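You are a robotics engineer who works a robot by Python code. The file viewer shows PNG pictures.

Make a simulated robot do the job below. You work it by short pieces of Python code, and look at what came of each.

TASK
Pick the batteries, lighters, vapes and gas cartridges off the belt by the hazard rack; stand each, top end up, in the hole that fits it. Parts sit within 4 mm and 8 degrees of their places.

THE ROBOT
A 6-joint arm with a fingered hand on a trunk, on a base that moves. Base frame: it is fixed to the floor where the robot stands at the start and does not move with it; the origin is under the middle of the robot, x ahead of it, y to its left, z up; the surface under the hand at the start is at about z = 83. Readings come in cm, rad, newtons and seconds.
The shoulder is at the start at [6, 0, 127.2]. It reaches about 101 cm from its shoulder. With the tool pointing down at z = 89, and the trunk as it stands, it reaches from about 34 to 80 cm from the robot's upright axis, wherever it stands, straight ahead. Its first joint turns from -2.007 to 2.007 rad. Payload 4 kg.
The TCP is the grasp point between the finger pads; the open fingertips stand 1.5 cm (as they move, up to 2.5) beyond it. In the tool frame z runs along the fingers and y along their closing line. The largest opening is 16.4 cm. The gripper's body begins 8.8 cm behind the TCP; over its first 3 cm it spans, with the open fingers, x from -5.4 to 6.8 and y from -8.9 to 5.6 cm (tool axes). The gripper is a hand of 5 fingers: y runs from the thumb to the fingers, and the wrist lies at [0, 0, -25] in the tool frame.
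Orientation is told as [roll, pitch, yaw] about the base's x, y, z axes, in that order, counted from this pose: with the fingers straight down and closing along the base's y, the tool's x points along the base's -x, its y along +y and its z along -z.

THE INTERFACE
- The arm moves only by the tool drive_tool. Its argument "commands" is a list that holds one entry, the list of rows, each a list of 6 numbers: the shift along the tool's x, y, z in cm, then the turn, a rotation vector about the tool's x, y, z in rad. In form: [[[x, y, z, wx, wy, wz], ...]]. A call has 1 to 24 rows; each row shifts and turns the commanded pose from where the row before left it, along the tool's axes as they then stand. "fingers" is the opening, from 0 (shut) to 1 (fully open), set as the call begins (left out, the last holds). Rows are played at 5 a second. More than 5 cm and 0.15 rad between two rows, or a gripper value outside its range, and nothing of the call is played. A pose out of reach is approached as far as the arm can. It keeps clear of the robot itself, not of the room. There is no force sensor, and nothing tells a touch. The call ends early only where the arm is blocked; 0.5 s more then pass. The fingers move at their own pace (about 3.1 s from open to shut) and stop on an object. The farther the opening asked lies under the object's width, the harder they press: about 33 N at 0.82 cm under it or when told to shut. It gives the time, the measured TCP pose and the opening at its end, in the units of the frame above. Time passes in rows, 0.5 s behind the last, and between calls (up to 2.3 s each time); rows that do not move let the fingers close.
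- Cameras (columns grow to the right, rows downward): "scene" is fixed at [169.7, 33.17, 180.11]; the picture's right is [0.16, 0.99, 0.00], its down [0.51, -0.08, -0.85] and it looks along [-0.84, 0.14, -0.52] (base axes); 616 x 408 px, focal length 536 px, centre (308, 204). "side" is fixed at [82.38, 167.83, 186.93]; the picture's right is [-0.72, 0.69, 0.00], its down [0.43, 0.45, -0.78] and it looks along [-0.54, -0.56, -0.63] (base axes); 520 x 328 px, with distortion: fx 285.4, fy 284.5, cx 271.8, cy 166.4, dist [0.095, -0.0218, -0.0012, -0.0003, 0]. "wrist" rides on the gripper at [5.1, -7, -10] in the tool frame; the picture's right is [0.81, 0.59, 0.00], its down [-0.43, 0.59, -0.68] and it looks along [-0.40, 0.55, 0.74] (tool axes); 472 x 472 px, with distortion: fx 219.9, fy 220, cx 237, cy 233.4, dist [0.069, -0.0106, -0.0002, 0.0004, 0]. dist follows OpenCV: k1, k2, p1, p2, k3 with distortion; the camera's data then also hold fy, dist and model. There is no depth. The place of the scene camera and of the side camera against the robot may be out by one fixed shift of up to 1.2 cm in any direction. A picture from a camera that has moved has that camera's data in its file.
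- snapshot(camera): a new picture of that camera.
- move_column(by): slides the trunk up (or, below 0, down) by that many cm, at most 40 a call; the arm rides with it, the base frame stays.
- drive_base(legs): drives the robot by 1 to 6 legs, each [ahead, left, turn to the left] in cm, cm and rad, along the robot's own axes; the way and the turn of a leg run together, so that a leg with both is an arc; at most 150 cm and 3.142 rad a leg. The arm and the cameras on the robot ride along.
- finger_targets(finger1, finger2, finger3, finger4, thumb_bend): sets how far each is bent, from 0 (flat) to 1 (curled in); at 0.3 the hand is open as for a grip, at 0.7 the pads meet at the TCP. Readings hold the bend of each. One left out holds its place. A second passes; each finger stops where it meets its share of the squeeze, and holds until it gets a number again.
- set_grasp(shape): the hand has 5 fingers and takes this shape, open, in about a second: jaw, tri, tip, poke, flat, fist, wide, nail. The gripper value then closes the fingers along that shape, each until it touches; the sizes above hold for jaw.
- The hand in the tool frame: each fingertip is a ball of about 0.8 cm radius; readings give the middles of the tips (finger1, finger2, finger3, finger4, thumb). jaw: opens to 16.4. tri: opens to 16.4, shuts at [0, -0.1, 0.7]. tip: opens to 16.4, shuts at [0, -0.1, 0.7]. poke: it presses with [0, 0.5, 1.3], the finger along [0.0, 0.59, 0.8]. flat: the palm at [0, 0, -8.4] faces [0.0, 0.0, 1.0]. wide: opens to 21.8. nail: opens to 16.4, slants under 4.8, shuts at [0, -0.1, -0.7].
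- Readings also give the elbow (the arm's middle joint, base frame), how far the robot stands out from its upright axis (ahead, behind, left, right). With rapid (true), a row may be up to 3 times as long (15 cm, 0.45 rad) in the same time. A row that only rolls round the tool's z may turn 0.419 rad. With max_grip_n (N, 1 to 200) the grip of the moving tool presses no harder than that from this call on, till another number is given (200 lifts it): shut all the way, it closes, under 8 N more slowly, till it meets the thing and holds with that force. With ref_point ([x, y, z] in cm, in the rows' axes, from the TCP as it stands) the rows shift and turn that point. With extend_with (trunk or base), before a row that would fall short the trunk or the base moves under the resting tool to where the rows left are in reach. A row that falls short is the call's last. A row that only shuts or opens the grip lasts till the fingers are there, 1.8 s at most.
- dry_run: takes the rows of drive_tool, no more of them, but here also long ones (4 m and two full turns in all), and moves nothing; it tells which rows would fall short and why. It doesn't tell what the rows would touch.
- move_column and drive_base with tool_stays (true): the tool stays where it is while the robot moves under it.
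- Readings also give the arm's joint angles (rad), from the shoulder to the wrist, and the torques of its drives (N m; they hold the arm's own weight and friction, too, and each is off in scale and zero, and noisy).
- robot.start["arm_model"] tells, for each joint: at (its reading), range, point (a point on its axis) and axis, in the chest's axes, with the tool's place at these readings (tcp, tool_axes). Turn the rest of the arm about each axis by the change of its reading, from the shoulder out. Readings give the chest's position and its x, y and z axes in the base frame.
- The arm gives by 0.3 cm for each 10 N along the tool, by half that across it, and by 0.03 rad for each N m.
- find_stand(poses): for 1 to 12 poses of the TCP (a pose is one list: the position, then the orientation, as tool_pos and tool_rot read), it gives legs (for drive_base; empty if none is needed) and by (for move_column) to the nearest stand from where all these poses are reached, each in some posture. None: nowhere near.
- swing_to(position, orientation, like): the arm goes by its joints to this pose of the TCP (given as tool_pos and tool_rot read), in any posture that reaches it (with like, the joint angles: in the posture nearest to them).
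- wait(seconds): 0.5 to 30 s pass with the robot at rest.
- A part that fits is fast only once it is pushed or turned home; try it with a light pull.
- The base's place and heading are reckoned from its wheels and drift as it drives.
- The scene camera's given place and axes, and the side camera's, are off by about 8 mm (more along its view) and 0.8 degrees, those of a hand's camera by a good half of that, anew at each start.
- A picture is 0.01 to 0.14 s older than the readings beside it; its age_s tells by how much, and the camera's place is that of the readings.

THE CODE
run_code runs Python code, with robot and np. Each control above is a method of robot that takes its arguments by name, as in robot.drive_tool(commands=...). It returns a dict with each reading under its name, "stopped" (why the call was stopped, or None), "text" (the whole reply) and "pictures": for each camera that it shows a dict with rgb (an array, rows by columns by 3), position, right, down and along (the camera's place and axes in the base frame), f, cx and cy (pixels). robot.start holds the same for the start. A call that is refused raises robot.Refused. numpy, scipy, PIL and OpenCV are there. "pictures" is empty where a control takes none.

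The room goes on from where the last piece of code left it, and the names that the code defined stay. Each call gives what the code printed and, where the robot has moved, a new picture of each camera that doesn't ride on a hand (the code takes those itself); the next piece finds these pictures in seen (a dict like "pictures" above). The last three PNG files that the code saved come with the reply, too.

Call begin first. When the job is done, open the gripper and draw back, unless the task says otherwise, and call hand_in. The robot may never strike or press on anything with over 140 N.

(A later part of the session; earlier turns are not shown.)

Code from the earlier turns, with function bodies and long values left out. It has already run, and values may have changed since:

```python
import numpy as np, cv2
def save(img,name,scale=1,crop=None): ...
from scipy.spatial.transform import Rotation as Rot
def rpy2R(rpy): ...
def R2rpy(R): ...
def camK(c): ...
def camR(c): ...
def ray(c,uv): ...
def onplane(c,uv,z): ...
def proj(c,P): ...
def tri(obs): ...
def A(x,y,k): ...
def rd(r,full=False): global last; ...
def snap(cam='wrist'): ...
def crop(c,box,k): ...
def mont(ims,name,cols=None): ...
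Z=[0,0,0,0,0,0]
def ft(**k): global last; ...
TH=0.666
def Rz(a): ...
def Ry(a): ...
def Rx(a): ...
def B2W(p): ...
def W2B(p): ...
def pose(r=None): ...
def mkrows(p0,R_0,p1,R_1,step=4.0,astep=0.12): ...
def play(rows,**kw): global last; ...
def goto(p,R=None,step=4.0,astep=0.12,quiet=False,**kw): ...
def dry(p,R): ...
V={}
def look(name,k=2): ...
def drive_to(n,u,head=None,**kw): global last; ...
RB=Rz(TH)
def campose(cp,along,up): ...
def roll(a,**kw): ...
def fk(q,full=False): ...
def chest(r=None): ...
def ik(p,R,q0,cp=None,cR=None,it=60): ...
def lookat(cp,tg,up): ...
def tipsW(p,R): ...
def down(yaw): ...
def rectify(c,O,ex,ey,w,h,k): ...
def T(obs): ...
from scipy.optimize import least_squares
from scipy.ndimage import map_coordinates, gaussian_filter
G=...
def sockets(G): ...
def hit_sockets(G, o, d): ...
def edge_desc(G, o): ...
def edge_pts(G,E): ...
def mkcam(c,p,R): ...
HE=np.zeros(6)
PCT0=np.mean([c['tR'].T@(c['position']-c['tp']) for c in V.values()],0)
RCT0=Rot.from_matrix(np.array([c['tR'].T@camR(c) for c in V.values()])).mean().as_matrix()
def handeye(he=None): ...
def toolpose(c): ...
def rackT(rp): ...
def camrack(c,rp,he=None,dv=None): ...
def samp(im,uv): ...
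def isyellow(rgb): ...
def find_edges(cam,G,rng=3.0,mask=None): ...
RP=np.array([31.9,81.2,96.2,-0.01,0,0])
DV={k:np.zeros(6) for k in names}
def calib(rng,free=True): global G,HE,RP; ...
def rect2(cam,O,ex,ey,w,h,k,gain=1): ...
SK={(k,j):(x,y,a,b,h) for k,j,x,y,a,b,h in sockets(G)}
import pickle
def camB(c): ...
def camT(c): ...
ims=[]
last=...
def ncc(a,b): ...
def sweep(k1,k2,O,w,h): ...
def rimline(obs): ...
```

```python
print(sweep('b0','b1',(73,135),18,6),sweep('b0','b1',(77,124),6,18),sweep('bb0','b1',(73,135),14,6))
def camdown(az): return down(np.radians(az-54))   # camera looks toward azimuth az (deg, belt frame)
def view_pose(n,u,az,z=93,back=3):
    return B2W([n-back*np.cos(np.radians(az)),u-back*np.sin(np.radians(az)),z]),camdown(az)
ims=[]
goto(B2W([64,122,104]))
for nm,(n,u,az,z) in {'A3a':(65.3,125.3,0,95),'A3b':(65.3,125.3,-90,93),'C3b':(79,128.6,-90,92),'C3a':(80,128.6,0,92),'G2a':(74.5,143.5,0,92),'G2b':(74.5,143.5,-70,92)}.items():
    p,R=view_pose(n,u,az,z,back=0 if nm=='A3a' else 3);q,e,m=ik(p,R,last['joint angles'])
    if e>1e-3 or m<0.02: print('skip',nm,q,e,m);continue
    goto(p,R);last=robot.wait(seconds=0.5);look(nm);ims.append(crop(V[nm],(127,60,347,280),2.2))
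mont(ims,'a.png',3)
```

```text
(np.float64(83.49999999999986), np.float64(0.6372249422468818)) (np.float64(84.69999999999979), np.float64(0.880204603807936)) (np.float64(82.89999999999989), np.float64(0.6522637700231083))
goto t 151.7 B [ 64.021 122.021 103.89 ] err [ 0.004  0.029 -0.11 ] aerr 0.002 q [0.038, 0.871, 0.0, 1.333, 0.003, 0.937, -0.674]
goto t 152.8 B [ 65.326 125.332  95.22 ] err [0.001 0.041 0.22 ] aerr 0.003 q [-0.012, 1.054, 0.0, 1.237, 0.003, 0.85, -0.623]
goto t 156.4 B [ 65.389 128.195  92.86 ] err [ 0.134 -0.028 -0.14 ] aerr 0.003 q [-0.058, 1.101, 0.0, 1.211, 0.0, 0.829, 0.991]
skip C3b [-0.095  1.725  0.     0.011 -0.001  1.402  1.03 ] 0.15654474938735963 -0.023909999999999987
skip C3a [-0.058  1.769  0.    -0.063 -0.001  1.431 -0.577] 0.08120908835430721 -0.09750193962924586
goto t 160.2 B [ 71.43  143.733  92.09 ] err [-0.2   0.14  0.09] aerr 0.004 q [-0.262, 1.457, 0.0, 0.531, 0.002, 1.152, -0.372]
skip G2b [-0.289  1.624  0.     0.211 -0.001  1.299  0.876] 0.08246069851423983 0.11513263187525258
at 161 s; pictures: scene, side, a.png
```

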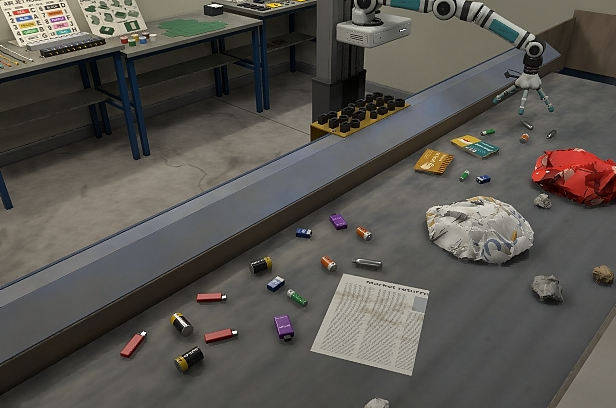

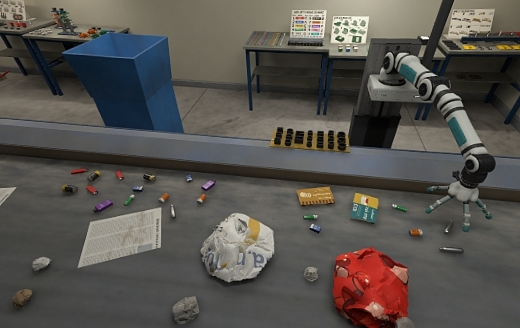

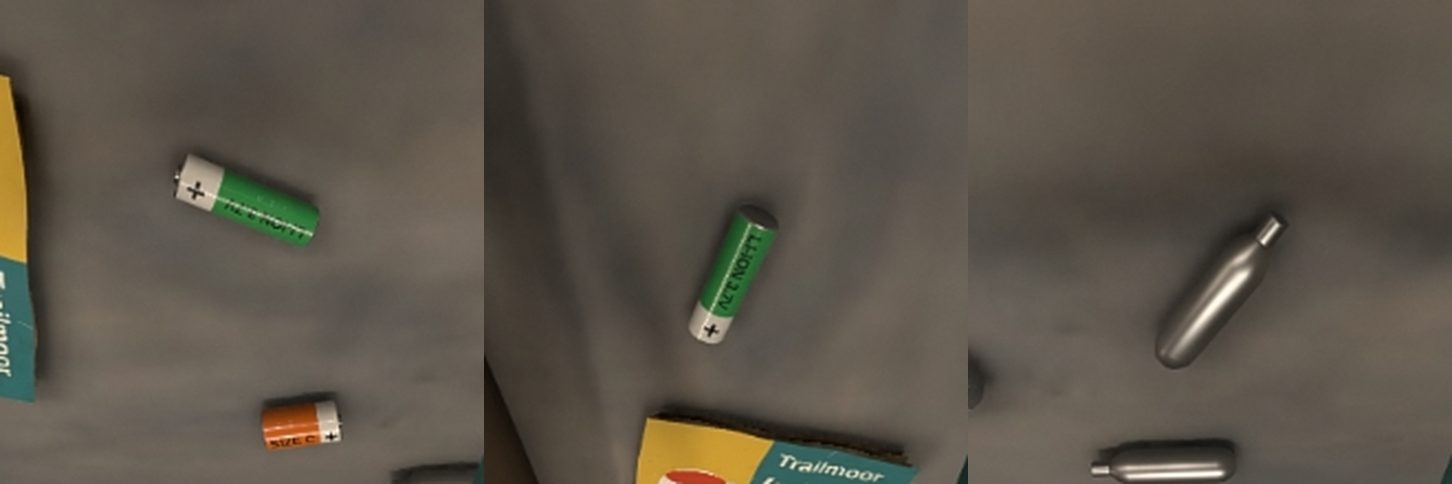

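```python
from scipy.spatial import ConvexHull
def revolve(prof,n=28):
    an=np.arange(n)*2*np.pi/n
    return np.concatenate([np.c_[r*np.cos(an),r*np.sin(an),np.full(n,z)] for r,z in prof])
def boxv(a,b,z0,z1,x0=0,c=0.0):
    pts=[(sx*(a-c*(1-np.cos(t))),sy*(b-c*(1-np.sin(t)))) for sx in(-1,1) for sy in(-1,1) for t in ((0,np.pi/4,np.pi/2) if c>0 else (0,))]
    return np.array([(x+x0,y,z) for x,y in pts for z in(z0,z1)])
DIM={'A':dict(r=0.925,L=6.4),'C':dict(r=1.31,L=4.85),'D':dict(r=1.67,L=5.95),'G':dict(r=1.1,L=8.8,s0=6.3,s1=7.7,rn=0.45),
     'N':dict(a=1.3,r=0.85,L=4.5),'V':dict(a=1.85,r=0.87,L=7.0),'L':dict(a=1.15,r=0.56,L=6.6)}
def model(k,d=None):
    d=d or DIM[k];r=d['r'];L=d['L']
    if k in 'ACD': return [revolve([(r,0),(r,L)])]
    if k=='G':
        pr=[(r*np.sin(t),r-r*np.cos(t)) for t in np.linspace(.15,np.pi/2,6)]+[(r,d['s0']),(r*.8+d['rn']*.2,d['s0']*.5+d['s1']*.5),(d['rn'],d['s1'])]
        return [revolve(pr),revolve([(d['rn'],d['s1']-.3),(d['rn'],L)])]
    return [boxv(d['a'],r,0,L,c=d.get('c',0.1))]
def sil(cam,parts,o,R,sp=1.5):
    hs=[];out=[];off=0
    for P in parts:
        uv=proj(cam,o+P@R.T);h=ConvexHull(uv);hs.append((uv,h,off));off+=len(P)
    for pi,(uv,h,off) in enumerate(hs):
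        v=h.vertices;v2=np.roll(v,-1);ln=np.linalg.norm(uv[v2]-uv[v],axis=1);cs=np.r_[0,np.cumsum(ln)]
        ss=np.arange(0,cs[-1],sp);e=np.searchsorted(cs,ss,'right')-1;t=(ss-cs[e])/ln[e]
        m=uv[v[e]]*(1-t[:,None])+uv[v2[e]]*t[:,None];d=(uv[v2[e]]-uv[v[e]])/ln[e][:,None];ok=np.ones(len(m),bool)
        for pj,(u2,h2,_) in enumerate(hs):
            if pj!=pi: ok&=(m@h2.equations[:,:2].T+h2.equations[:,2]).max(1)>1.0
        out.append(np.c_[v[e]+off,v2[e]+off,t,d[:,1],-d[:,0]][ok])
    return np.concatenate(out)
def silpts(S,parts):
    P=np.concatenate(parts);return P[S[:,0].astype(int)]*(1-S[:,2:3])+P[S[:,1].astype(int)]*S[:,2:3]
def teal(c): return (c[...,1]>c[...,0]+14)&(c[...,2]>c[...,0]+8)&(c[...,2]>0.72*c[...,1])&(c[...,2]<1.08*c[...,1])
def search(cam,uv,nr,rng,mask=None,thr=9):
    im=gaussian_filter(cam['rgb'].astype(float),(.5,.5,0));im=np.sqrt(im+8)*18
    ss=np.arange(-rng-.5,rng+.51,.25);U=uv[:,None,:]+ss[None,:,None]*nr[:,None,:]
    g=np.sqrt(sum((samp(im[...,j],U+.5*nr[:,None,:])-samp(im[...,j],U-.5*nr[:,None,:]))**2 for j in range(3)));g=gaussian_filter(g,(0,1))
    pk=np.zeros_like(g);pk[:,1:-1]=np.where((g[:,1:-1]>=g[:,:-2])&(g[:,1:-1]>=g[:,2:]),g[:,1:-1],0)
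    k=(np.sqrt(pk)*np.exp(-.5*(ss/rng)**2)).argmax(1);kk=np.clip(k,1,len(ss)-2);ar=np.arange(len(k));y0,y1,y2=g[ar,kk-1],g[ar,kk],g[ar,kk+1]
    m=uv+(ss[kk]+.25*np.clip(.5*(y0-y2)/(y0-2*y1+y2-1e-9),-1,1))[:,None]*nr
    ok=(k==kk)&(y1>thr)&(uv>3).all(1)&(uv<468).all(1)
    ci=np.stack([samp(cam['rgb'][...,j].astype(float),m-1.5*nr) for j in range(3)],-1);ok&=~teal(ci)
    if mask is not None: ok&=samp(mask.astype(float),uv)<0.01
    return m,ok,np.clip(y1/25,0.3,1)
def fitsil(cams,fun,x0,sig,rngs=(5,3,2,1.5),masks=None):
    # fun(x,i)->parts,o,R
    x=np.array(x0,float);x0=x.copy();sig=np.array(sig,float)
    for rng in rngs:
        D=[]
        for i,cam in enumerate(cams):
            parts,o,R=fun(x,i);S=sil(cam,parts,o,R);uv=proj(cam,o+silpts(S,parts)@R.T)
            m,ok,w=search(cam,uv,S[:,3:5],rng,None if masks is None else masks[i]);D.append((S[ok],m[ok],w[ok]))
        def f(x,raw=False):
            r=[]
            for i,cam in enumerate(cams):
                parts,o,R=fun(x,i);S,m,w=D[i];e=((proj(cam,o+silpts(S,parts)@R.T)-m)*S[:,3:5]).sum(1)
                sc_=max(.4,rng/3);r.append(e if raw else w*np.sign(e)*np.sqrt(np.log1p((e/sc_)**2)))
            return np.concatenate(r) if raw else np.concatenate(r+[(x-x0)/sig])
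        x=least_squares(f,x,max_nfev=12,diff_step=None).x
    e=f(x,True);return x,len(e),np.median(np.abs(e))
def overlay(cam,parts,o,R,k=5,half=50,extra=None):
    S=sil(cam,parts,o,R,2.5);uv=proj(cam,o+silpts(S,parts)@R.T);c=((uv.min(0)+uv.max(0))/2).astype(int);b=(c[0]-half,c[1]-half,c[0]+half,c[1]+half)
    im=np.clip(crop(cam,b,k)*1.3,0,255).astype(np.uint8)
    for p in uv: cv2.circle(im,tuple(int(round(v)) for v in ((p-b[:2]+.5)*k-.5)),1,(255,0,255),-1)
    top=proj(cam,o+R[:,2]*np.concatenate(parts)[:,2].max())[0];cv2.circle(im,tuple(int(v) for v in (top-b[:2]+.5)*k),4,(0,255,255),1)
    if extra is not None:
        for p in proj(cam,extra): cv2.circle(im,tuple(int(round(v)) for v in ((p-b[:2]+.5)*k-.5)),1,(255,255,0),-1)
    return im
def lying(k,n,u,az,zb,d=None):
    d=d or DIM[k];ez=np.array([np.cos(az),np.sin(az),0]);ey=np.array([0,0,1.]);R=np.c_[np.cross(ey,ez),ey,ez]
    return model(k,d),np.array([n,u,zb+d['r']])-ez*d['L']/2,R
ks=['A3a','A3b','b0','b1','bb0'];cams=[camB(V[k]) for k in ks]
fun=lambda x,i: lying('A',x[0]+x[6+3*i],x[1]+x[7+3*i],x[2],x[3]+x[8+3*i],dict(r=x[4],L=x[5]))
x,n,e=fitsil(cams,fun,[65.3,125.3,np.radians(-114),83,.92,6.4]+[0]*15,[2,2,.3,1,.2,.5]+[.02]*15);print(x,n,e)
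mont([overlay(c,*fun(x,i),k=4,half=45) for i,c in enumerate(cams)],'a.png')
```

```text
[ 65.363 125.485  -1.962  82.968   0.907   6.268  -0.023  -0.004  -0.012   0.039  -0.034   0.028   0.019  -0.006   0.007  -0.035   0.01   -0.008   0.
   0.033  -0.016] 430 0.20020912858284035
at 161 s; pictures: a.png
```

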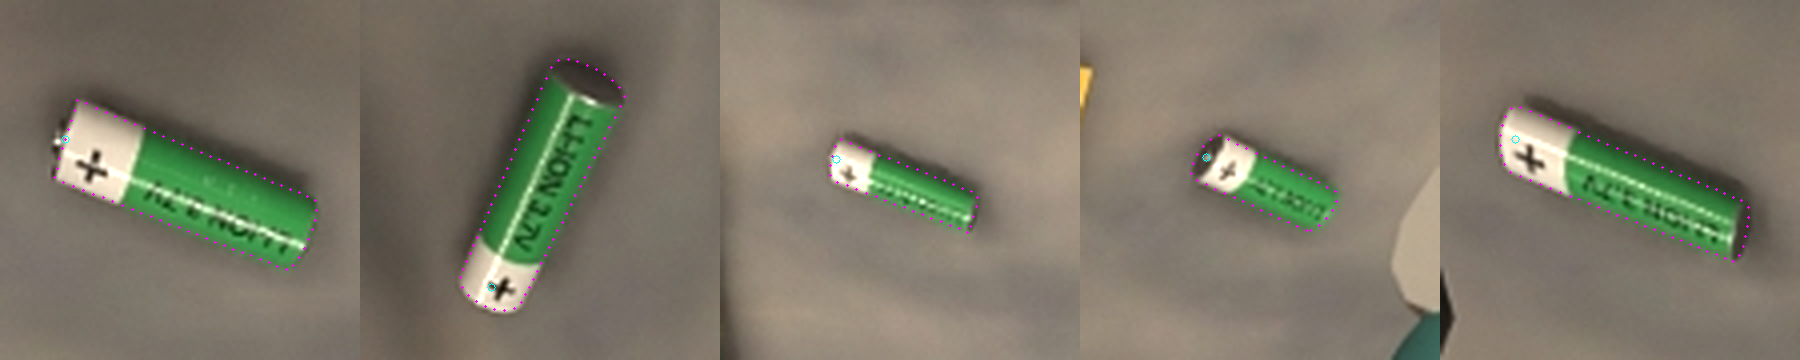

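```python
ZB=82.98;DIM['A']=dict(r=0.91,L=6.28)
FA=np.radians([-18,54,126,198,270]);FD=np.c_[np.cos(FA),np.sin(FA),np.zeros(5)];FN=['finger1','finger2','finger3','finger4','thumb_bend']
SV=-FD[2]
def rho2b(r): return float(0.7-(r-0.85)/20.3)
def fing(b,n=1,quiet=False):
    global last
    for i in range(n): last=robot.finger_targets(**{FN[j]:float(v) for j,v in enumerate(b) if v is not None})
    T=np.array(last['fingertips'])
    if not quiet: print('fing t',last['t'],last['stopped'],'rho',np.round((T*FD).sum(1),2),'z',T[:,2],last['bend'])
    return last
def fine(p,R=None,tol=0.07,atol=0.005,n=3,quiet=False,**kw):
    global last
    R=pose()[1] if R is None else R
    for i in range(n):
        p1,R1=pose()
        if np.linalg.norm(p1-p)<tol and np.linalg.norm(Rot.from_matrix(R.T@R1).as_rotvec())<atol: break
        goto(p,R,quiet=True,**kw)
    p1,R1=pose()
    if not quiet: print('fine t',last['t'],'errB',W2B(p1-p),'aerr %.3f'%np.linalg.norm(Rot.from_matrix(R.T@R1).as_rotvec()),'q',last['joint angles'])
def pinch_pose(k,n,u,az,g,hw,zc):
    ez=np.array([np.cos(az),np.sin(az),0]);P=np.array([n,u,zc])+ez*(g-DIM[k]['L']/2)
    R=camdown(np.degrees(az));rho=(hw+.8)/np.sin(np.radians(72))
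    return B2W(P)-R@(FD[2]*rho*0.309+[0,0,.7]),R,rho
it=(65.363,125.485,-1.962)
p,R,rho=pinch_pose('A',*it,5.0,0.91,ZB+1.0)
goto(B2W([68,135,96]));goto(p+[0,0,8],R)
fing([None,rho2b(rho+.7),None,rho2b(rho+.7),None],3)
goto(p+[0,0,3],R);fine(p+[0,0,3],R);look('t');cam=camB(V['t'])
x,n,e=fitsil([cam],lambda x,i: lying('A',*x,ZB),it,[1,1,.2],rngs=(3,2,1.5));print(x,n,e)
mont([overlay(cam,*lying('A',*x,ZB),k=4,half=100)],'a.png')
```

```text
goto t 161.7 B [ 67.982 134.717  95.97 ] err [ 0.161 -0.234 -0.03 ] aerr 0.010 q [-0.148, 1.134, 0.0, 1.054, 0.007, 0.944, -0.489]
goto t 165.5 B [ 64.939 124.289  92.79 ] err [0.052 0.052 0.11 ] aerr 0.007 q [0.0, 1.087, 0.0, 1.241, -0.003, 0.805, 1.326]
fing t 168.6 None rho [12.12  2.65 11.73  2.63 11.89] z [-1.45  0.71 -0.98  0.67 -1.32] [0.0, 0.61, 0.04, 0.61, 0.0]
goto t 169.5 B [ 64.744 124.251  87.79 ] err [-0.078 -0.098  0.11 ] aerr 0.007 q [0.002, 1.197, 0.0, 1.176, -0.005, 0.77, 1.332]
fine t 171.0 errB [ 0.196 -0.011  0.18 ] aerr 0.005 q [0.002, 1.201, 0.0, 1.168, 0.002, 0.77, 1.326]
[ 65.528 125.52   -1.964] 151 0.2927508567531359
at 171 s; pictures: scene, side, a.png
```

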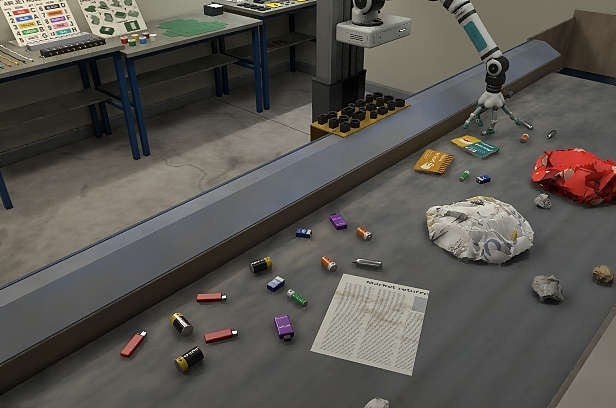

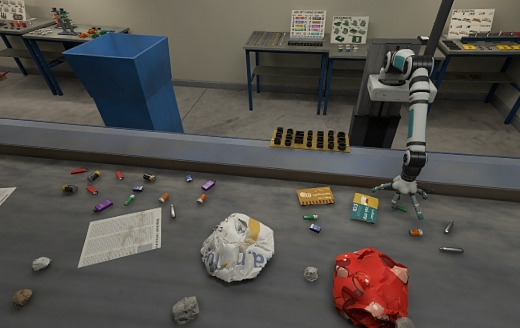

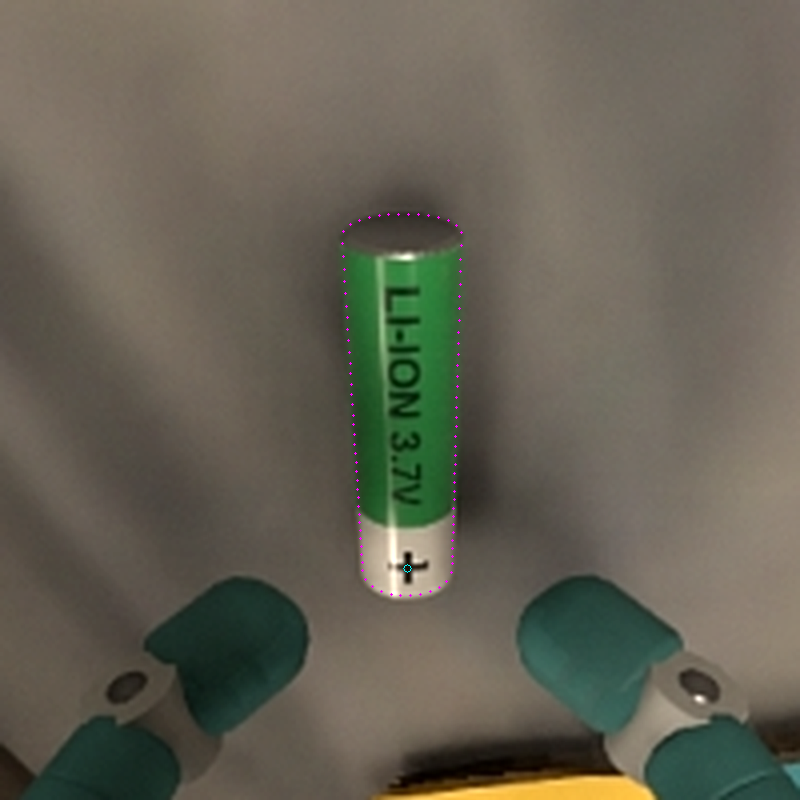

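```python
it=x.copy();p,R,rho=pinch_pose('A',*it,5.0,0.91,ZB+1.0)
goto(p+[0,0,.5],R,step=1.5);goto(p,R,max_grip_n=5)
ims=[look('t')[200:640,260:700]]
fing([None,0.66,None,0.66,None]);fing([None,0.7,None,0.7,None],2)
ims.append(look('t1')[200:640,260:700])
for dz in (1,2):
    goto(p+[0,0,dz],R,step=.5);fing([None]*5) if False else None
    T_=np.array(last['fingertips']);print(T_[[1,3]])
    ims.append(look('t%d'%(dz+1))[200:640,260:700])
mont(ims,'a.png')
```

```text
goto t 171.9 B [ 64.932 124.103  85.03 ] err [ 0.056 -0.227 -0.15 ] aerr 0.005 q [0.003, 1.26, 0.0, 1.127, 0.0, 0.756, 1.328]
goto t 172.5 B [ 65.089 124.463  84.78 ] err [-0.044  0.153  0.1  ] aerr 0.009 q [-0.002, 1.274, 0.0, 1.108, -0.002, 0.759, 1.325]
fing t 173.8 None rho [12.59  2.23 11.73  1.99 11.89] z [-1.77  0.73 -0.98  0.69 -1.32] [0.0, 0.63, 0.04, 0.64, 0.0]
fing t 176.0 None rho [12.42  1.85 11.73  1.62 11.89] z [-1.64  0.7  -0.98  0.87 -1.32] [0.0, 0.65, 0.04, 0.66, 0.0]
goto t 176.9 B [ 65.046 124.344  85.37 ] err [-0.004  0.033 -0.31 ] aerr 0.004 q [0.002, 1.251, 0.0, 1.134, 0.005, 0.752, 1.325]
[[ 1.01  1.35  0.71]
 [-1.39 -0.37  0.75]]
goto t 177.8 B [ 64.873 124.302  86.87 ] err [-0.114 -0.107  0.19 ] aerr 0.008 q [0.0, 1.215, 0.0, 1.168, -0.005, 0.75, 1.333]
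[[ 1.01  1.35  0.71]
 [-1.39 -0.37  0.75]]
at 178 s; pictures: scene, side, a.png
```

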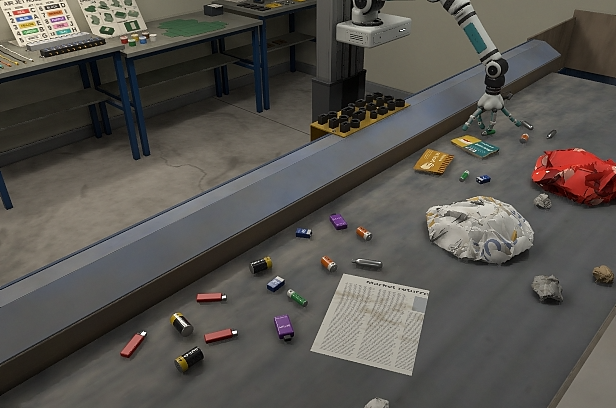

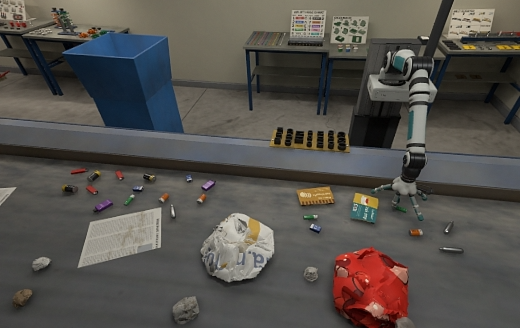

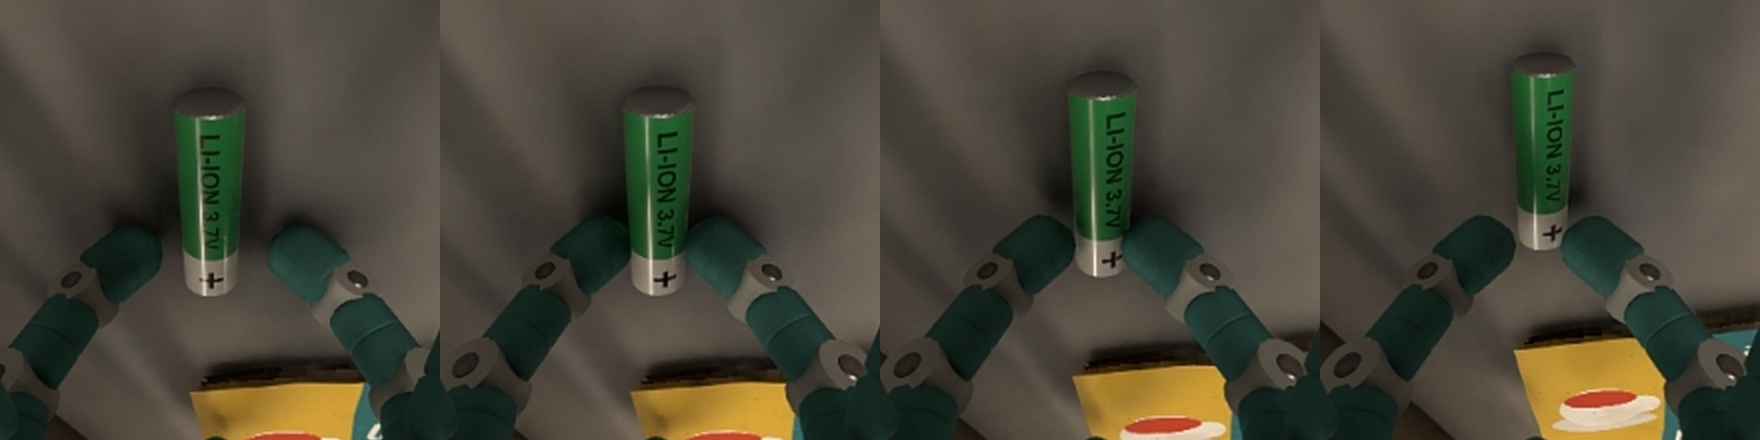

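```python
goto(p+[0,0,6],R)
p0,R_0=pose();cmd=np.zeros(3);L_=[]
seq=[(0,0,-1),(0,0,-1),(0,0,1),(0,0,1),(0,0,.2),(0,0,.2),(0,0,-.2),(0,0,-.2),(0,0,0),(0,0,0),(.2,0,0),(.2,0,0),(-.2,0,0),(-.2,0,0),(0,.2,0),(0,.2,0),(0,-.2,0),(0,-.2,0),(0,0,-2),(0,0,2),(2,0,0),(-2,0,0),(0,2,0),(0,-2,0)]
for d in seq:
    dW=B2W(d);cmd+=dW;play([[float(v) for v in R_0.T@dW]+[0,0,0]]);pa,Ra=pose();qa=np.array(last['joint angles']);last=robot.wait(seconds=0.6);pb,Rb=pose()
    print(d,'e',np.round(W2B(pa-p0-cmd),2),'after wait',np.round(W2B(pb-p0-cmd),2),'rot',np.round(W2B(Rot.from_matrix(Rb@R_0.T).as_rotvec())*1000),last['joint angles'])
```

```text
goto t 178.5 B [ 65.196 124.163  90.68 ] err [ 0.226 -0.017  0.   ] aerr 0.002 q [0.003, 1.141, 0.0, 1.197, 0.003, 0.801, 1.325]
(0, 0, -1) e [-0.01  0.07  0.  ] after wait [-0.01  0.07  0.05] rot [0. 0. 0.] [0.003, 1.162, 0.0, 1.185, 0.003, 0.792, 1.325]
(0, 0, -1) e [-0.    0.16  0.07] after wait [0.04 0.18 0.04] rot [0. 0. 0.] [0.003, 1.183, 0.0, 1.173, 0.003, 0.782, 1.325]
(0, 0, 1) e [-0.06  0.11 -0.07] after wait [-0.07  0.28 -0.08] rot [0. 0. 0.] [0.002, 1.162, 0.0, 1.189, 0.003, 0.789, 1.326]
(0, 0, 1) e [0.02 0.27 0.1 ] after wait [0.03 0.27 0.05] rot [0. 0. 0.] [0.002, 1.143, 0.0, 1.197, 0.003, 0.799, 1.326]
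(0, 0, 0.2) e [-0.06  0.12  0.06] after wait [-0.04  0.12  0.05] rot [0. 0. 0.] [0.002, 1.136, 0.0, 1.203, 0.003, 0.801, 1.326]
(0, 0, 0.2) e [-0.01  0.18  0.03] after wait [-0.03  0.16  0.02] rot [0. 0. 0.] [0.002, 1.133, 0.0, 1.203, 0.003, 0.803, 1.326]
(0, 0, -0.2) e [0.02 0.23 0.05] after wait [-0.    0.24  0.04] rot [0. 0. 0.] [0.002, 1.136, 0.0, 1.201, 0.003, 0.803, 1.326]
(0, 0, -0.2) e [-0.04  0.07  0.  ] after wait [-0.06  0.07 -0.01] rot [0. 0. 0.] [0.002, 1.143, 0.0, 1.197, 0.003, 0.801, 1.326]
(0, 0, 0) e [-0.06  0.06 -0.01] after wait [-0.06  0.06 -0.01] rot [0. 0. 0.] [0.002, 1.143, 0.0, 1.197, 0.003, 0.801, 1.326]
(0, 0, 0) e [-0.06  0.07 -0.01] after wait [-0.06  0.06 -0.01] rot [0. 0. 0.] [0.002, 1.143, 0.0, 1.197, 0.003, 0.801, 1.326]
(0.2, 0, 0) e [ 0.06  0.3  -0.02] after wait [ 0.06  0.3  -0.01] rot [0. 0. 0.] [0.002, 1.147, 0.0, 1.187, 0.003, 0.805, 1.326]
(0.2, 0, 0) e [-0.1   0.24  0.08] after wait [-0.12  0.25  0.08] rot [0. 0. 0.] [0.002, 1.15, 0.0, 1.178, 0.003, 0.812, 1.326]
(-0.2, 0, 0) e [-0.11  0.1   0.12] after wait [-0.1   0.09  0.11] rot [0. 0. 0.] [0.002, 1.145, 0.0, 1.189, 0.003, 0.806, 1.326]
(-0.2, 0, 0) e [-0.11  0.33  0.07] after wait [-0.08  0.33  0.07] rot [0. 0. 0.] [0.002, 1.14, 0.0, 1.203, 0.003, 0.799, 1.326]
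(0, 0.2, 0) e [-0.07  0.33 -0.02] after wait [-0.05  0.3  -0.01] rot [0. 0. 0.] [-0.002, 1.138, 0.0, 1.203, 0.003, 0.798, 1.33]
(0, 0.2, 0) e [-0.03  0.19 -0.05] after wait [-0.04  0.18 -0.04] rot [0. 0. 0.] [-0.005, 1.14, 0.0, 1.201, 0.003, 0.799, 1.333]
(0, -0.2, 0) e [-0.05  0.25  0.03] after wait [-0.06  0.26  0.03] rot [0. 0. 0.] [-0.002, 1.141, 0.0, 1.199, 0.003, 0.799, 1.33]
(0, -0.2, 0) e [-0.01  0.13  0.06] after wait [0.   0.15 0.07] rot [0. 0. 0.] [0.002, 1.14, 0.0, 1.201, 0.003, 0.799, 1.326]
(0, 0, -2) e [0.01 0.13 0.03] after wait [0.02 0.14 0.03] rot [0. 0. 0.] [0.002, 1.182, 0.0, 1.175, 0.003, 0.782, 1.326]
(0, 0, 2) e [-0.18  0.05  0.07] after wait [-0.16  0.06  0.04] rot [0. 0. 0.] [0.003, 1.14, 0.0, 1.203, 0.003, 0.798, 1.325]
(2, 0, 0) e [-0.24  0.15  0.  ] after wait [-0.11  0.28  0.01] rot [0. 0. 0.] [0.002, 1.196, 0.0, 1.089, 0.003, 0.855, 1.328]
(-2, 0, 0) e [-0.15  0.16 -0.07] after wait [-0.12  0.16 -0.09] rot [0. 0. 0.] [0.002, 1.14, 0.0, 1.204, 0.003, 0.794, 1.326]
(0, 2, 0) e [-0.05  0.52  0.05] after wait [-0.04  0.45  0.05] rot [0. 0. 0.] [-0.031, 1.14, 0.0, 1.201, 0.003, 0.798, 1.36]
(0, -2, 0) e [ 0.05  0.33 -0.03] after wait [ 0.01  0.39 -0.01] rot [0. 0. 0.] [0.0, 1.141, 0.0, 1.201, 0.003, 0.798, 1.328]
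at 206 s; pictures: scene, side
```

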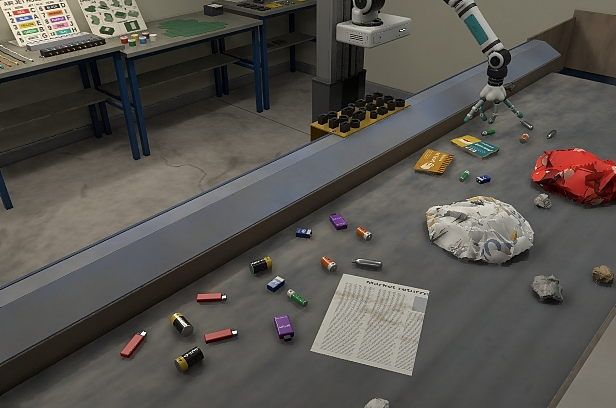

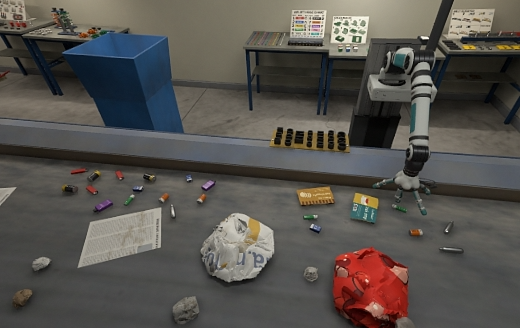

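```python
EST={'p':None,'R':None,'n':0}
def meas(r=None):
    r=r or last; return np.array(r['tool_pos'],float),rpy2R(r['tool_rot'])
def est_reset():
    EST['p'],EST['R']=meas();EST['n']=1;EST['nr']=1
def pose(r=None): return EST['p'].copy(),EST['R'].copy()
def est_update(dist,ang):
    pm,Rm=meas();e=pm-EST['p'];er=Rot.from_matrix(Rm@EST['R'].T).as_rotvec()
    if np.linalg.norm(e)>0.9 or np.linalg.norm(er)>0.03: print('est reset: off by',W2B(e),er);est_reset();return
    if dist>1e-3:
        EST['n']=1/(1/EST['n']+(dist*0.03)**2+0.02)+1;EST['p']=EST['p']+e/EST['n']
    if ang>2e-3:
        EST['nr']=1/(1/EST['nr']+ang**2+0.02)+1;EST['R']=Rot.from_rotvec(er/EST['nr']).as_matrix()@EST['R']
def play(rows,**kw):
    global last
    for i in range(0,len(rows),24):
        rr=rows[i:i+24];r=robot.drive_tool(commands=[rr],**kw);last=r;p,R=pose();p0=p.copy();ang=0
        for w in rr: p=p+R@np.array(w[:3]);R=R@Rot.from_rotvec(w[3:]).as_matrix();ang+=np.linalg.norm(w[3:])
        EST['p'],EST['R']=p,R
        if r['stopped']: print('STOPPED',r['stopped']);est_reset();raise RuntimeError('stopped')
        est_update(np.linalg.norm(p-p0),ang)
    return r
def goto(p,R=None,step=4.0,astep=0.12,quiet=True,**kw):
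    p0,R_0=pose(); R=R_0 if R is None else R; p=np.array(p,float)
    r=play(mkrows(p0,R_0,p,R,step,astep),**kw)
    if not quiet: print('goto t',r['t'],'B',W2B(pose()[0]),'meas-target',W2B(meas()[0]-p),'q',r['joint angles'])
    return r
_drive_to=drive_to
def drive_to(*a,**k):
    r=_drive_to(*a,**k);est_reset();return r
def wait(t=0.5):
    global last
    last=robot.wait(seconds=t)
def look(name,k=2):
    c=snap(); c['tp'],c['tR']=pose(); c['base']=last['robot x, y, heading']; c['tips']=np.array(last['fingertips']); c['est']=True; V[name]=c
    return crop(c,(0,0,472,472),k)
def toolpose(c):
    if c.get('est'): return c['tp'],c['tR']
    R=camR(c)@RCT0.T; return c['position']-R@PCT0,R
def tips(lbl=''):
    T=np.array(last['fingertips']);print(lbl,'t',last['t'],'rho',np.round((T*FD).sum(1),2),'z',T[:,2],'tq',last['joint torques'])
est_reset()
fing([None,rho2b(rho+.6),None,rho2b(rho+.6),None],2)
for dz in (5,4,3,2): goto(p+[0,0,dz],R)
look('t');cam=camB(V['t'])
x,n,e=fitsil([cam],lambda x,i: lying('A',*x,ZB),it,[1,1,.2],rngs=(3,2,1.5));print(x,n,e)
print(fitsil([cam],lambda x,i: lying('A',*x),list(x)+[ZB],[1,1,.2,1],rngs=(2,1.5)))
it=x.copy();p,R,rho=pinch_pose('A',*it,5.0,0.91,ZB+0.9)
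goto(p+[0,0,.5],R,step=1.5);goto(p,R,max_grip_n=15,quiet=False);tips()
ims=[look('t')[200:640,260:700]]
fing([None,0.66,None,0.66,None]);fing([None,0.7,None,0.7,None]);fing([None,0.7,None,0.7,None])
ims.append(look('t1')[200:640,260:700])
for dz in (.5,2):
    goto(p+[0,0,dz],R,step=.5);tips()
    ims.append(look('t2')[200:640,260:700])
mont(ims,'a.png')
```

```text
fing t 208.0 None rho [12.42  2.41 11.73  2.46 11.89] z [-1.64  0.72 -0.98  0.76 -1.32] [0.0, 0.62, 0.04, 0.62, 0.0]
[ 65.581 125.618  -1.981] 63 0.611596552650234
(array([ 65.579, 125.62 ,  -1.982,  82.982]), 65, np.float64(0.6193380742284944))
goto t 211.9 B [ 65.052 124.435  84.591] meas-target [-0.047  0.075  0.06 ] q [0.0, 1.271, 0.0, 1.121, 0.003, 0.75, 1.342]
 t 211.9 rho [12.54  2.41 11.73  2.46 11.89] z [-1.78  0.72 -0.98  0.76 -1.32] tq [0.09, -25.1, -0.56, -6.34, -0.13, -0.11, -0.06]
fing t 213.2 None rho [11.76  1.63 11.73  1.68 11.89] z [-1.12  0.59 -0.98  0.65 -1.32] [0.0, 0.66, 0.04, 0.66, 0.0]
fing t 214.1 None rho [11.76  1.54 11.73  1.7  11.89] z [-1.12  0.99 -0.98  0.99 -1.32] [0.0, 0.65, 0.04, 0.65, 0.0]
fing t 215.0 None rho [11.76  1.54 11.73  1.66 11.89] z [-1.12  0.99 -0.98  1.05 -1.32] [0.0, 0.65, 0.04, 0.64, 0.0]
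 t 215.5 rho [11.76  1.47 11.73  1.72 11.89] z [-1.12  0.89 -0.98  1.1  -1.32] tq [0.01, -25.21, -0.37, -6.42, 0.0, -0.06, -0.13]
 t 216.6 rho [11.76  1.32 11.73  1.89 11.89] z [-1.12  0.86 -0.98  1.12 -1.32] tq [0.49, -24.32, -0.41, -6.86, -0.06, 0.17, -0.15]
at 217 s; pictures: scene, side, a.png
```

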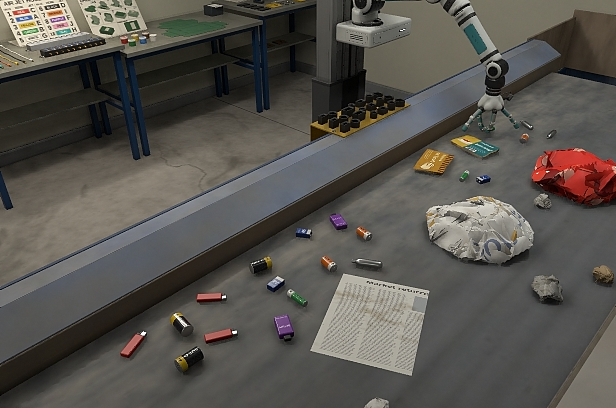

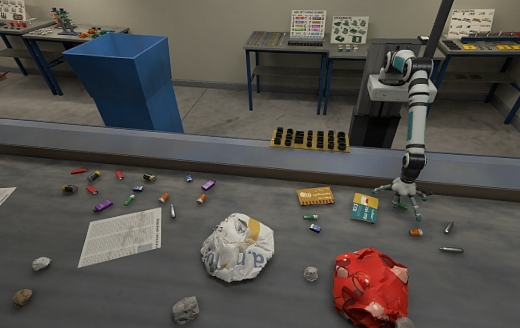

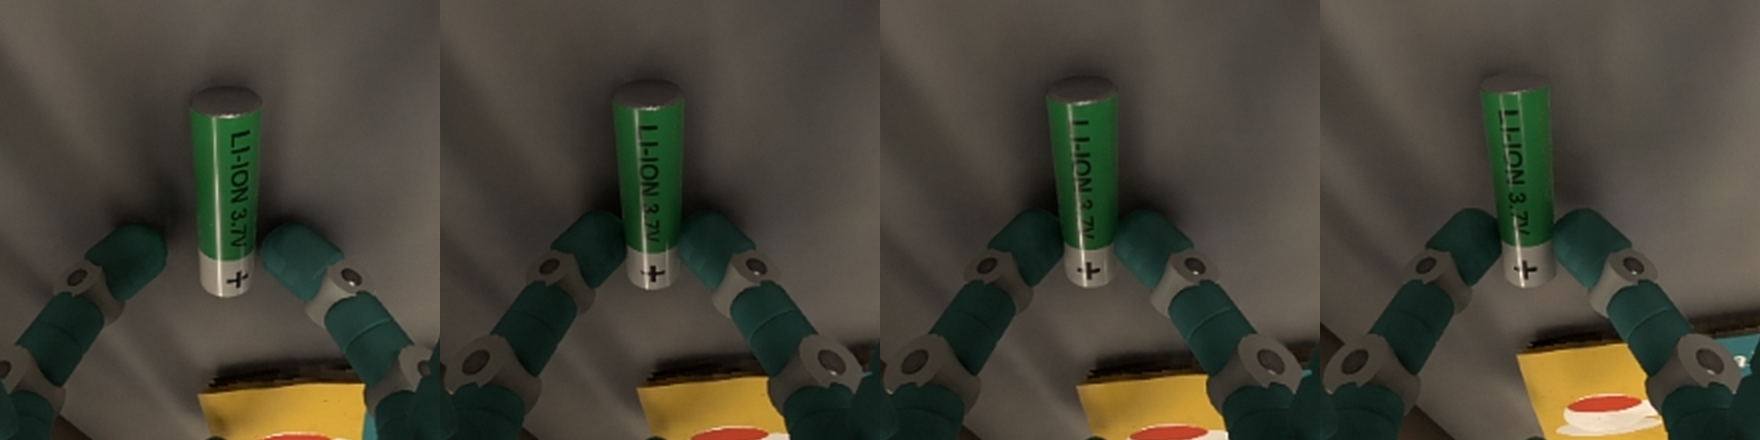

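```python
ims=[]
for i in range(3):
    wait(1.5);tips();ims.append(look('t2')[200:640,260:700])
mont(ims,'a.png');print(last['text'])
```

```text
t 218.1 rho [11.76  1.32 11.73  1.89 11.89] z [-1.12  0.86 -0.98  1.12 -1.32] tq [0.07, -24.82, -0.41, -6.68, -0.1, 0.0, -0.1]
 t 219.6 rho [11.76  1.32 11.73  1.89 11.89] z [-1.12  0.86 -0.98  1.12 -1.32] tq [0.17, -24.84, -0.56, -6.7, -0.09, 0.04, -0.08]
 t 221.1 rho [11.76  1.32 11.73  1.89 11.89] z [-1.12  0.86 -0.98  1.12 -1.32] tq [0.31, -24.89, -0.4, -6.6, -0.11, 0.04, -0.1]
t: 221.1
tool_pos: [-25.58, 137.83, 86.6]
tool_rot: [-0.002, -0.003, -2.255]
gripper_width: 12.39
shape: fingers
bend: [0.0, 0.67, 0.04, 0.63, 0.0]
fingertips: [[11.18, -3.64, -1.12], [0.96, 0.94, 0.86], [-6.92, 9.47, -0.98], [-1.76, -0.69, 1.12], [0.0, -11.89, -1.32]]
joint angles: [0.003, 1.227, 0.0, 1.148, 0.003, 0.766, 1.339]
joint torques: [0.31, -24.89, -0.4, -6.6, -0.11, 0.04, -0.1]
elbow: [-50.18, 118.71, 138.18]
trunk travel left (down, up): [-82.9, 16.1]
robot x, y, heading: [-81.97, 94.31, 0.659]
stands out: [83.0, 33.9, 31.0, 30.8]
chest position: [-82.16, 94.5, 130.07]
chest axes: [[0.7908, 0.6121, -0.0024], [-0.6121, 0.7908, -0.0009], [0.0014, 0.0022, 1.0]]
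at 221 s; pictures: scene, side, a.png
```

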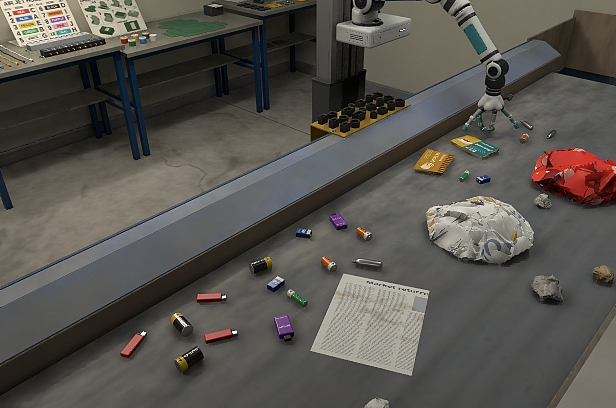

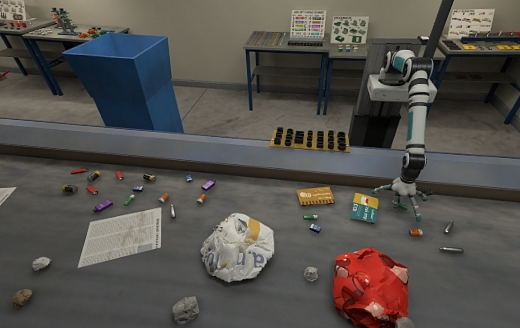

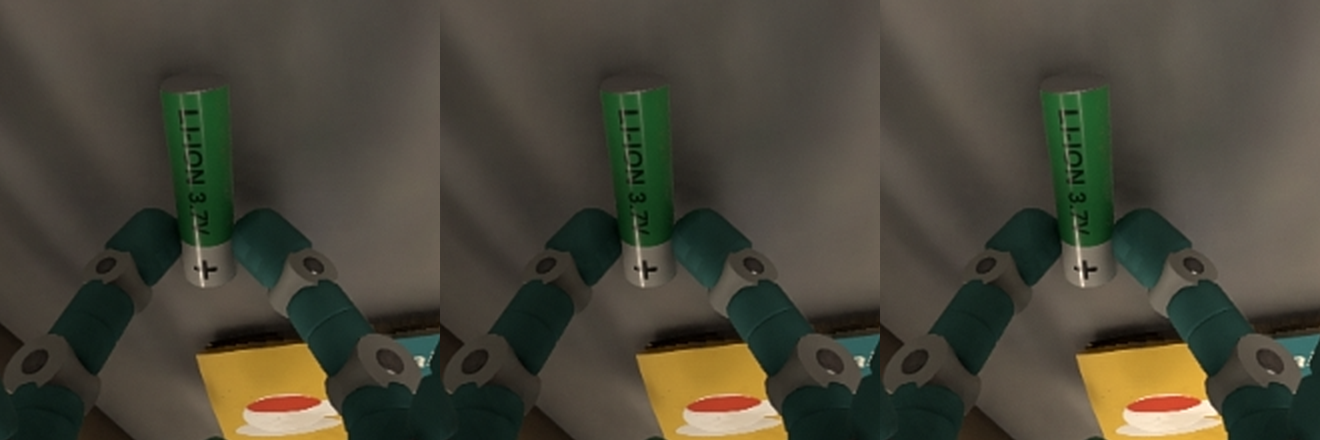

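```python
goto(p+[0,0,1.3],R,step=.5)
ims=[]
for F in (8,5,3,2):
    play([Z]*4,max_grip_n=F);tips(F);ims.append(look('t2')[200:640,260:700])
mont(ims,'a.png')
```

```text
8 t 222.8 rho [11.76  1.05 11.73  1.82 11.89] z [-1.12  0.76 -0.98  1.17 -1.32] tq [0.15, -24.83, -0.35, -6.68, -0.09, 0.04, -0.09]
5 t 223.7 rho [11.76  1.21 11.73  1.95 11.89] z [-1.12  0.77 -0.98  1.16 -1.32] tq [0.1, -24.8, -0.33, -6.72, -0.05, 0.01, -0.11]
3 t 224.6 rho [11.55  1.17 11.73  1.95 11.89] z [-1.    0.92 -0.98  1.16 -1.32] tq [0.25, -24.87, -0.41, -6.53, -0.05, 0.0, -0.11]
2 t 225.5 rho [11.76  1.19 11.73  1.95 11.89] z [-1.13  0.76 -0.98  1.16 -1.32] tq [0.24, -24.82, -0.58, -6.55, -0.1, 0.02, -0.08]
at 226 s; pictures: scene, side, a.png
```

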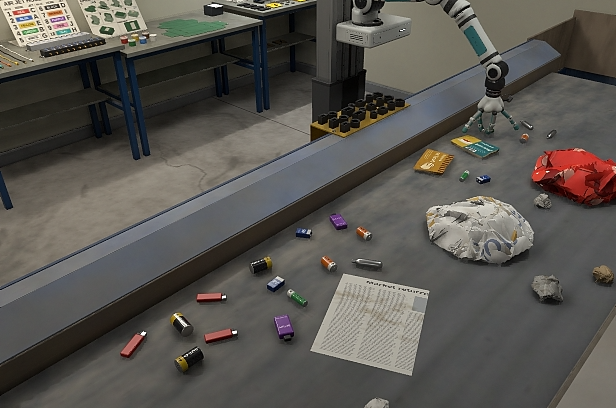

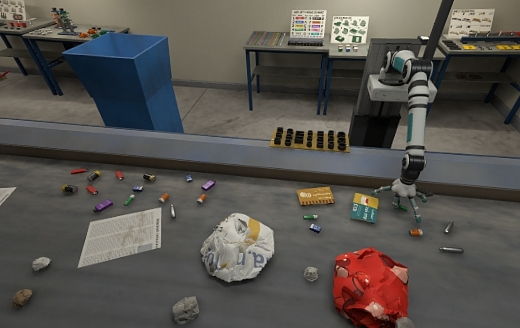

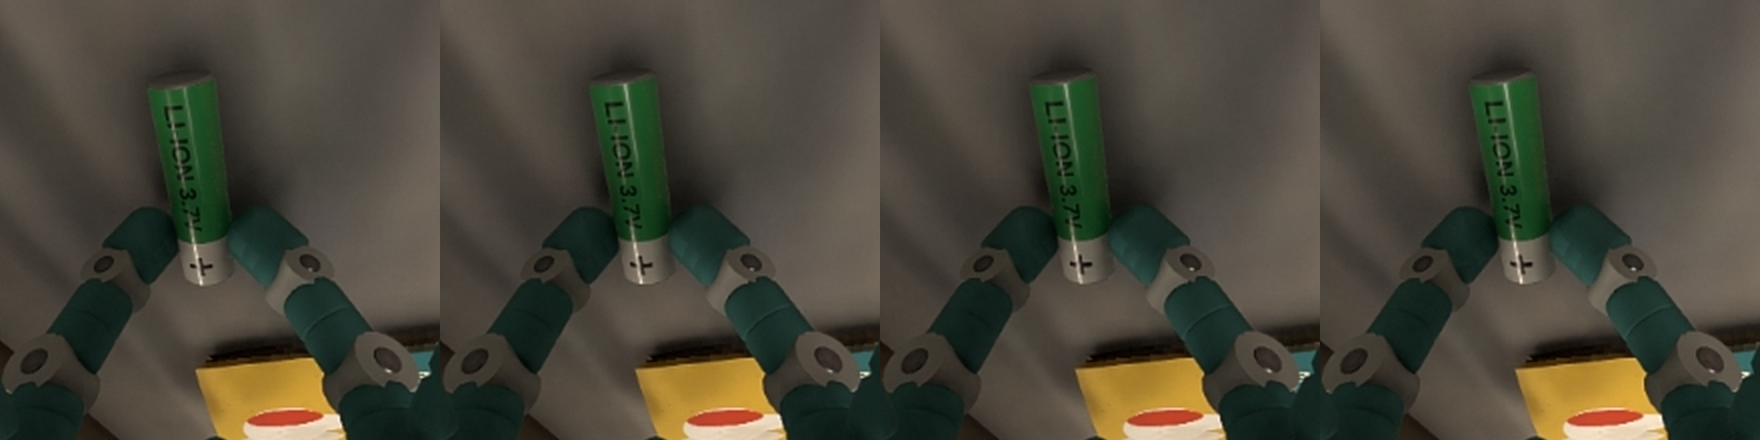

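```python
goto(p+[0,0,-0.05],R,step=.4,max_grip_n=20)
fing([None,0.645,None,0.645,None]);fing([None,0.6,None,0.6,None])
goto(p+[0,0,4],R,step=1.5);look('t');cam=camB(V['t'])
def grid_fit(cam,k,it,span=1.0,aspan=0.15,mask=None):
    im=np.sqrt(gaussian_filter(cam['rgb'].astype(float),(1,1,0))+8)*18
    gx=[np.gradient(im[...,j],axis=1) for j in range(3)];gy=[np.gradient(im[...,j],axis=0) for j in range(3)]
    parts,o,R=lying(k,*it,ZB);S=sil(cam,parts,o,R,3);P=silpts(S,parts);best=(-1,None)
    for da in np.linspace(-aspan,aspan,2*int(aspan/0.06)+1):
        _,o,R=lying(k,it[0],it[1],it[2]+da,ZB);Q=o+P@R.T
        st=np.arange(-span,span+.01,.12);D=np.array([(a,b,0) for a in st for b in st])
        uv=proj(cam,(Q[None]+D[:,None]).reshape(-1,3)).reshape(len(D),-1,2)
        g=np.sqrt(sum((samp(gx[j],uv)*S[:,3]+samp(gy[j],uv)*S[:,4])**2 for j in range(3)))
        sc_=np.minimum(g,15).mean(1);i=sc_.argmax()
        if sc_[i]>best[0]:best=(sc_[i],np.array([it[0]+D[i,0],it[1]+D[i,1],it[2]+da]))
    return best[1]
def locate(k,it,span=1.0,aspan=0.15,name='t',mask=None):
    cam=camB(V[name]);x=grid_fit(cam,k,it,span,aspan)
    x,n,e=fitsil([cam],lambda x,i: lying(k,*x,ZB),x,[1,1,.2],rngs=(2.5,1.5,1.5),masks=None if mask is None else [mask]);print('locate',k,x,n,'%.2f'%e)
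    return x,overlay(cam,*lying(k,*x,ZB),k=3,half=70)
it,ov=locate('A',it,aspan=.25)
BR=0.75
def tri_b(hw,m): return [None,rho2b((hw+BR+m)/.809),rho2b((hw+BR+m)/.809),None,rho2b(hw+BR+m)]
def tri_pose(k,it,g,zc,psi=0):
    n,u,az=it;ez=np.array([np.cos(az),np.sin(az),0]);P=np.array([n,u,zc])+ez*(g-DIM[k]['L']/2)
    R=down(az)@Ry(-psi);return B2W(P)-R@np.array([0,0,.7]),R
p,R=tri_pose('A',it,4.4,ZB+0.9)
goto(p+[0,0,7],R)
fing([None,.45,None,0,None],2);fing([1.0,None,None,0,None],4)
fing(tri_b(.91,.6),4)
goto(p+[0,0,2.5],R);a=look('t',1);it,ov2=locate('A',it,span=.4,aspan=.07)
mont([ov,a,ov2],'a.png')
```

```text
fing t 227.6 None rho [11.76  1.89 11.73  2.19 11.89] z [-1.13  0.75 -0.98  0.99 -1.32] [0.0, 0.64, 0.04, 0.62, 0.0]
fing t 228.9 None rho [11.76  2.79 11.73  2.06 11.89] z [-1.13  0.82 -0.98  0.99 -1.32] [0.0, 0.6, 0.04, 0.63, 0.0]
locate A [ 65.38  125.927  -1.86 ] 149 0.21
fing t 234.9 None rho [11.76  5.99 11.73 11.37 11.89] z [-1.13  0.73 -0.98 -0.87 -1.32] [0.0, 0.45, 0.04, 0.1, 0.0]
fing t 240.1 None rho [-2.23  5.99 11.73 11.65 11.89] z [-4.18  0.73 -0.98 -1.05 -1.32] [0.98, 0.45, 0.04, 0.06, 0.0]
fing t 244.5 None rho [-2.05  2.82  2.83 11.65  2.36] z [-4.68  0.52  0.58 -1.05  0.7 ] [1.0, 0.6, 0.6, 0.06, 0.63]
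locate A [ 65.126 125.772  -1.835] 103 0.45
at 245 s; pictures: scene, side, a.png
```

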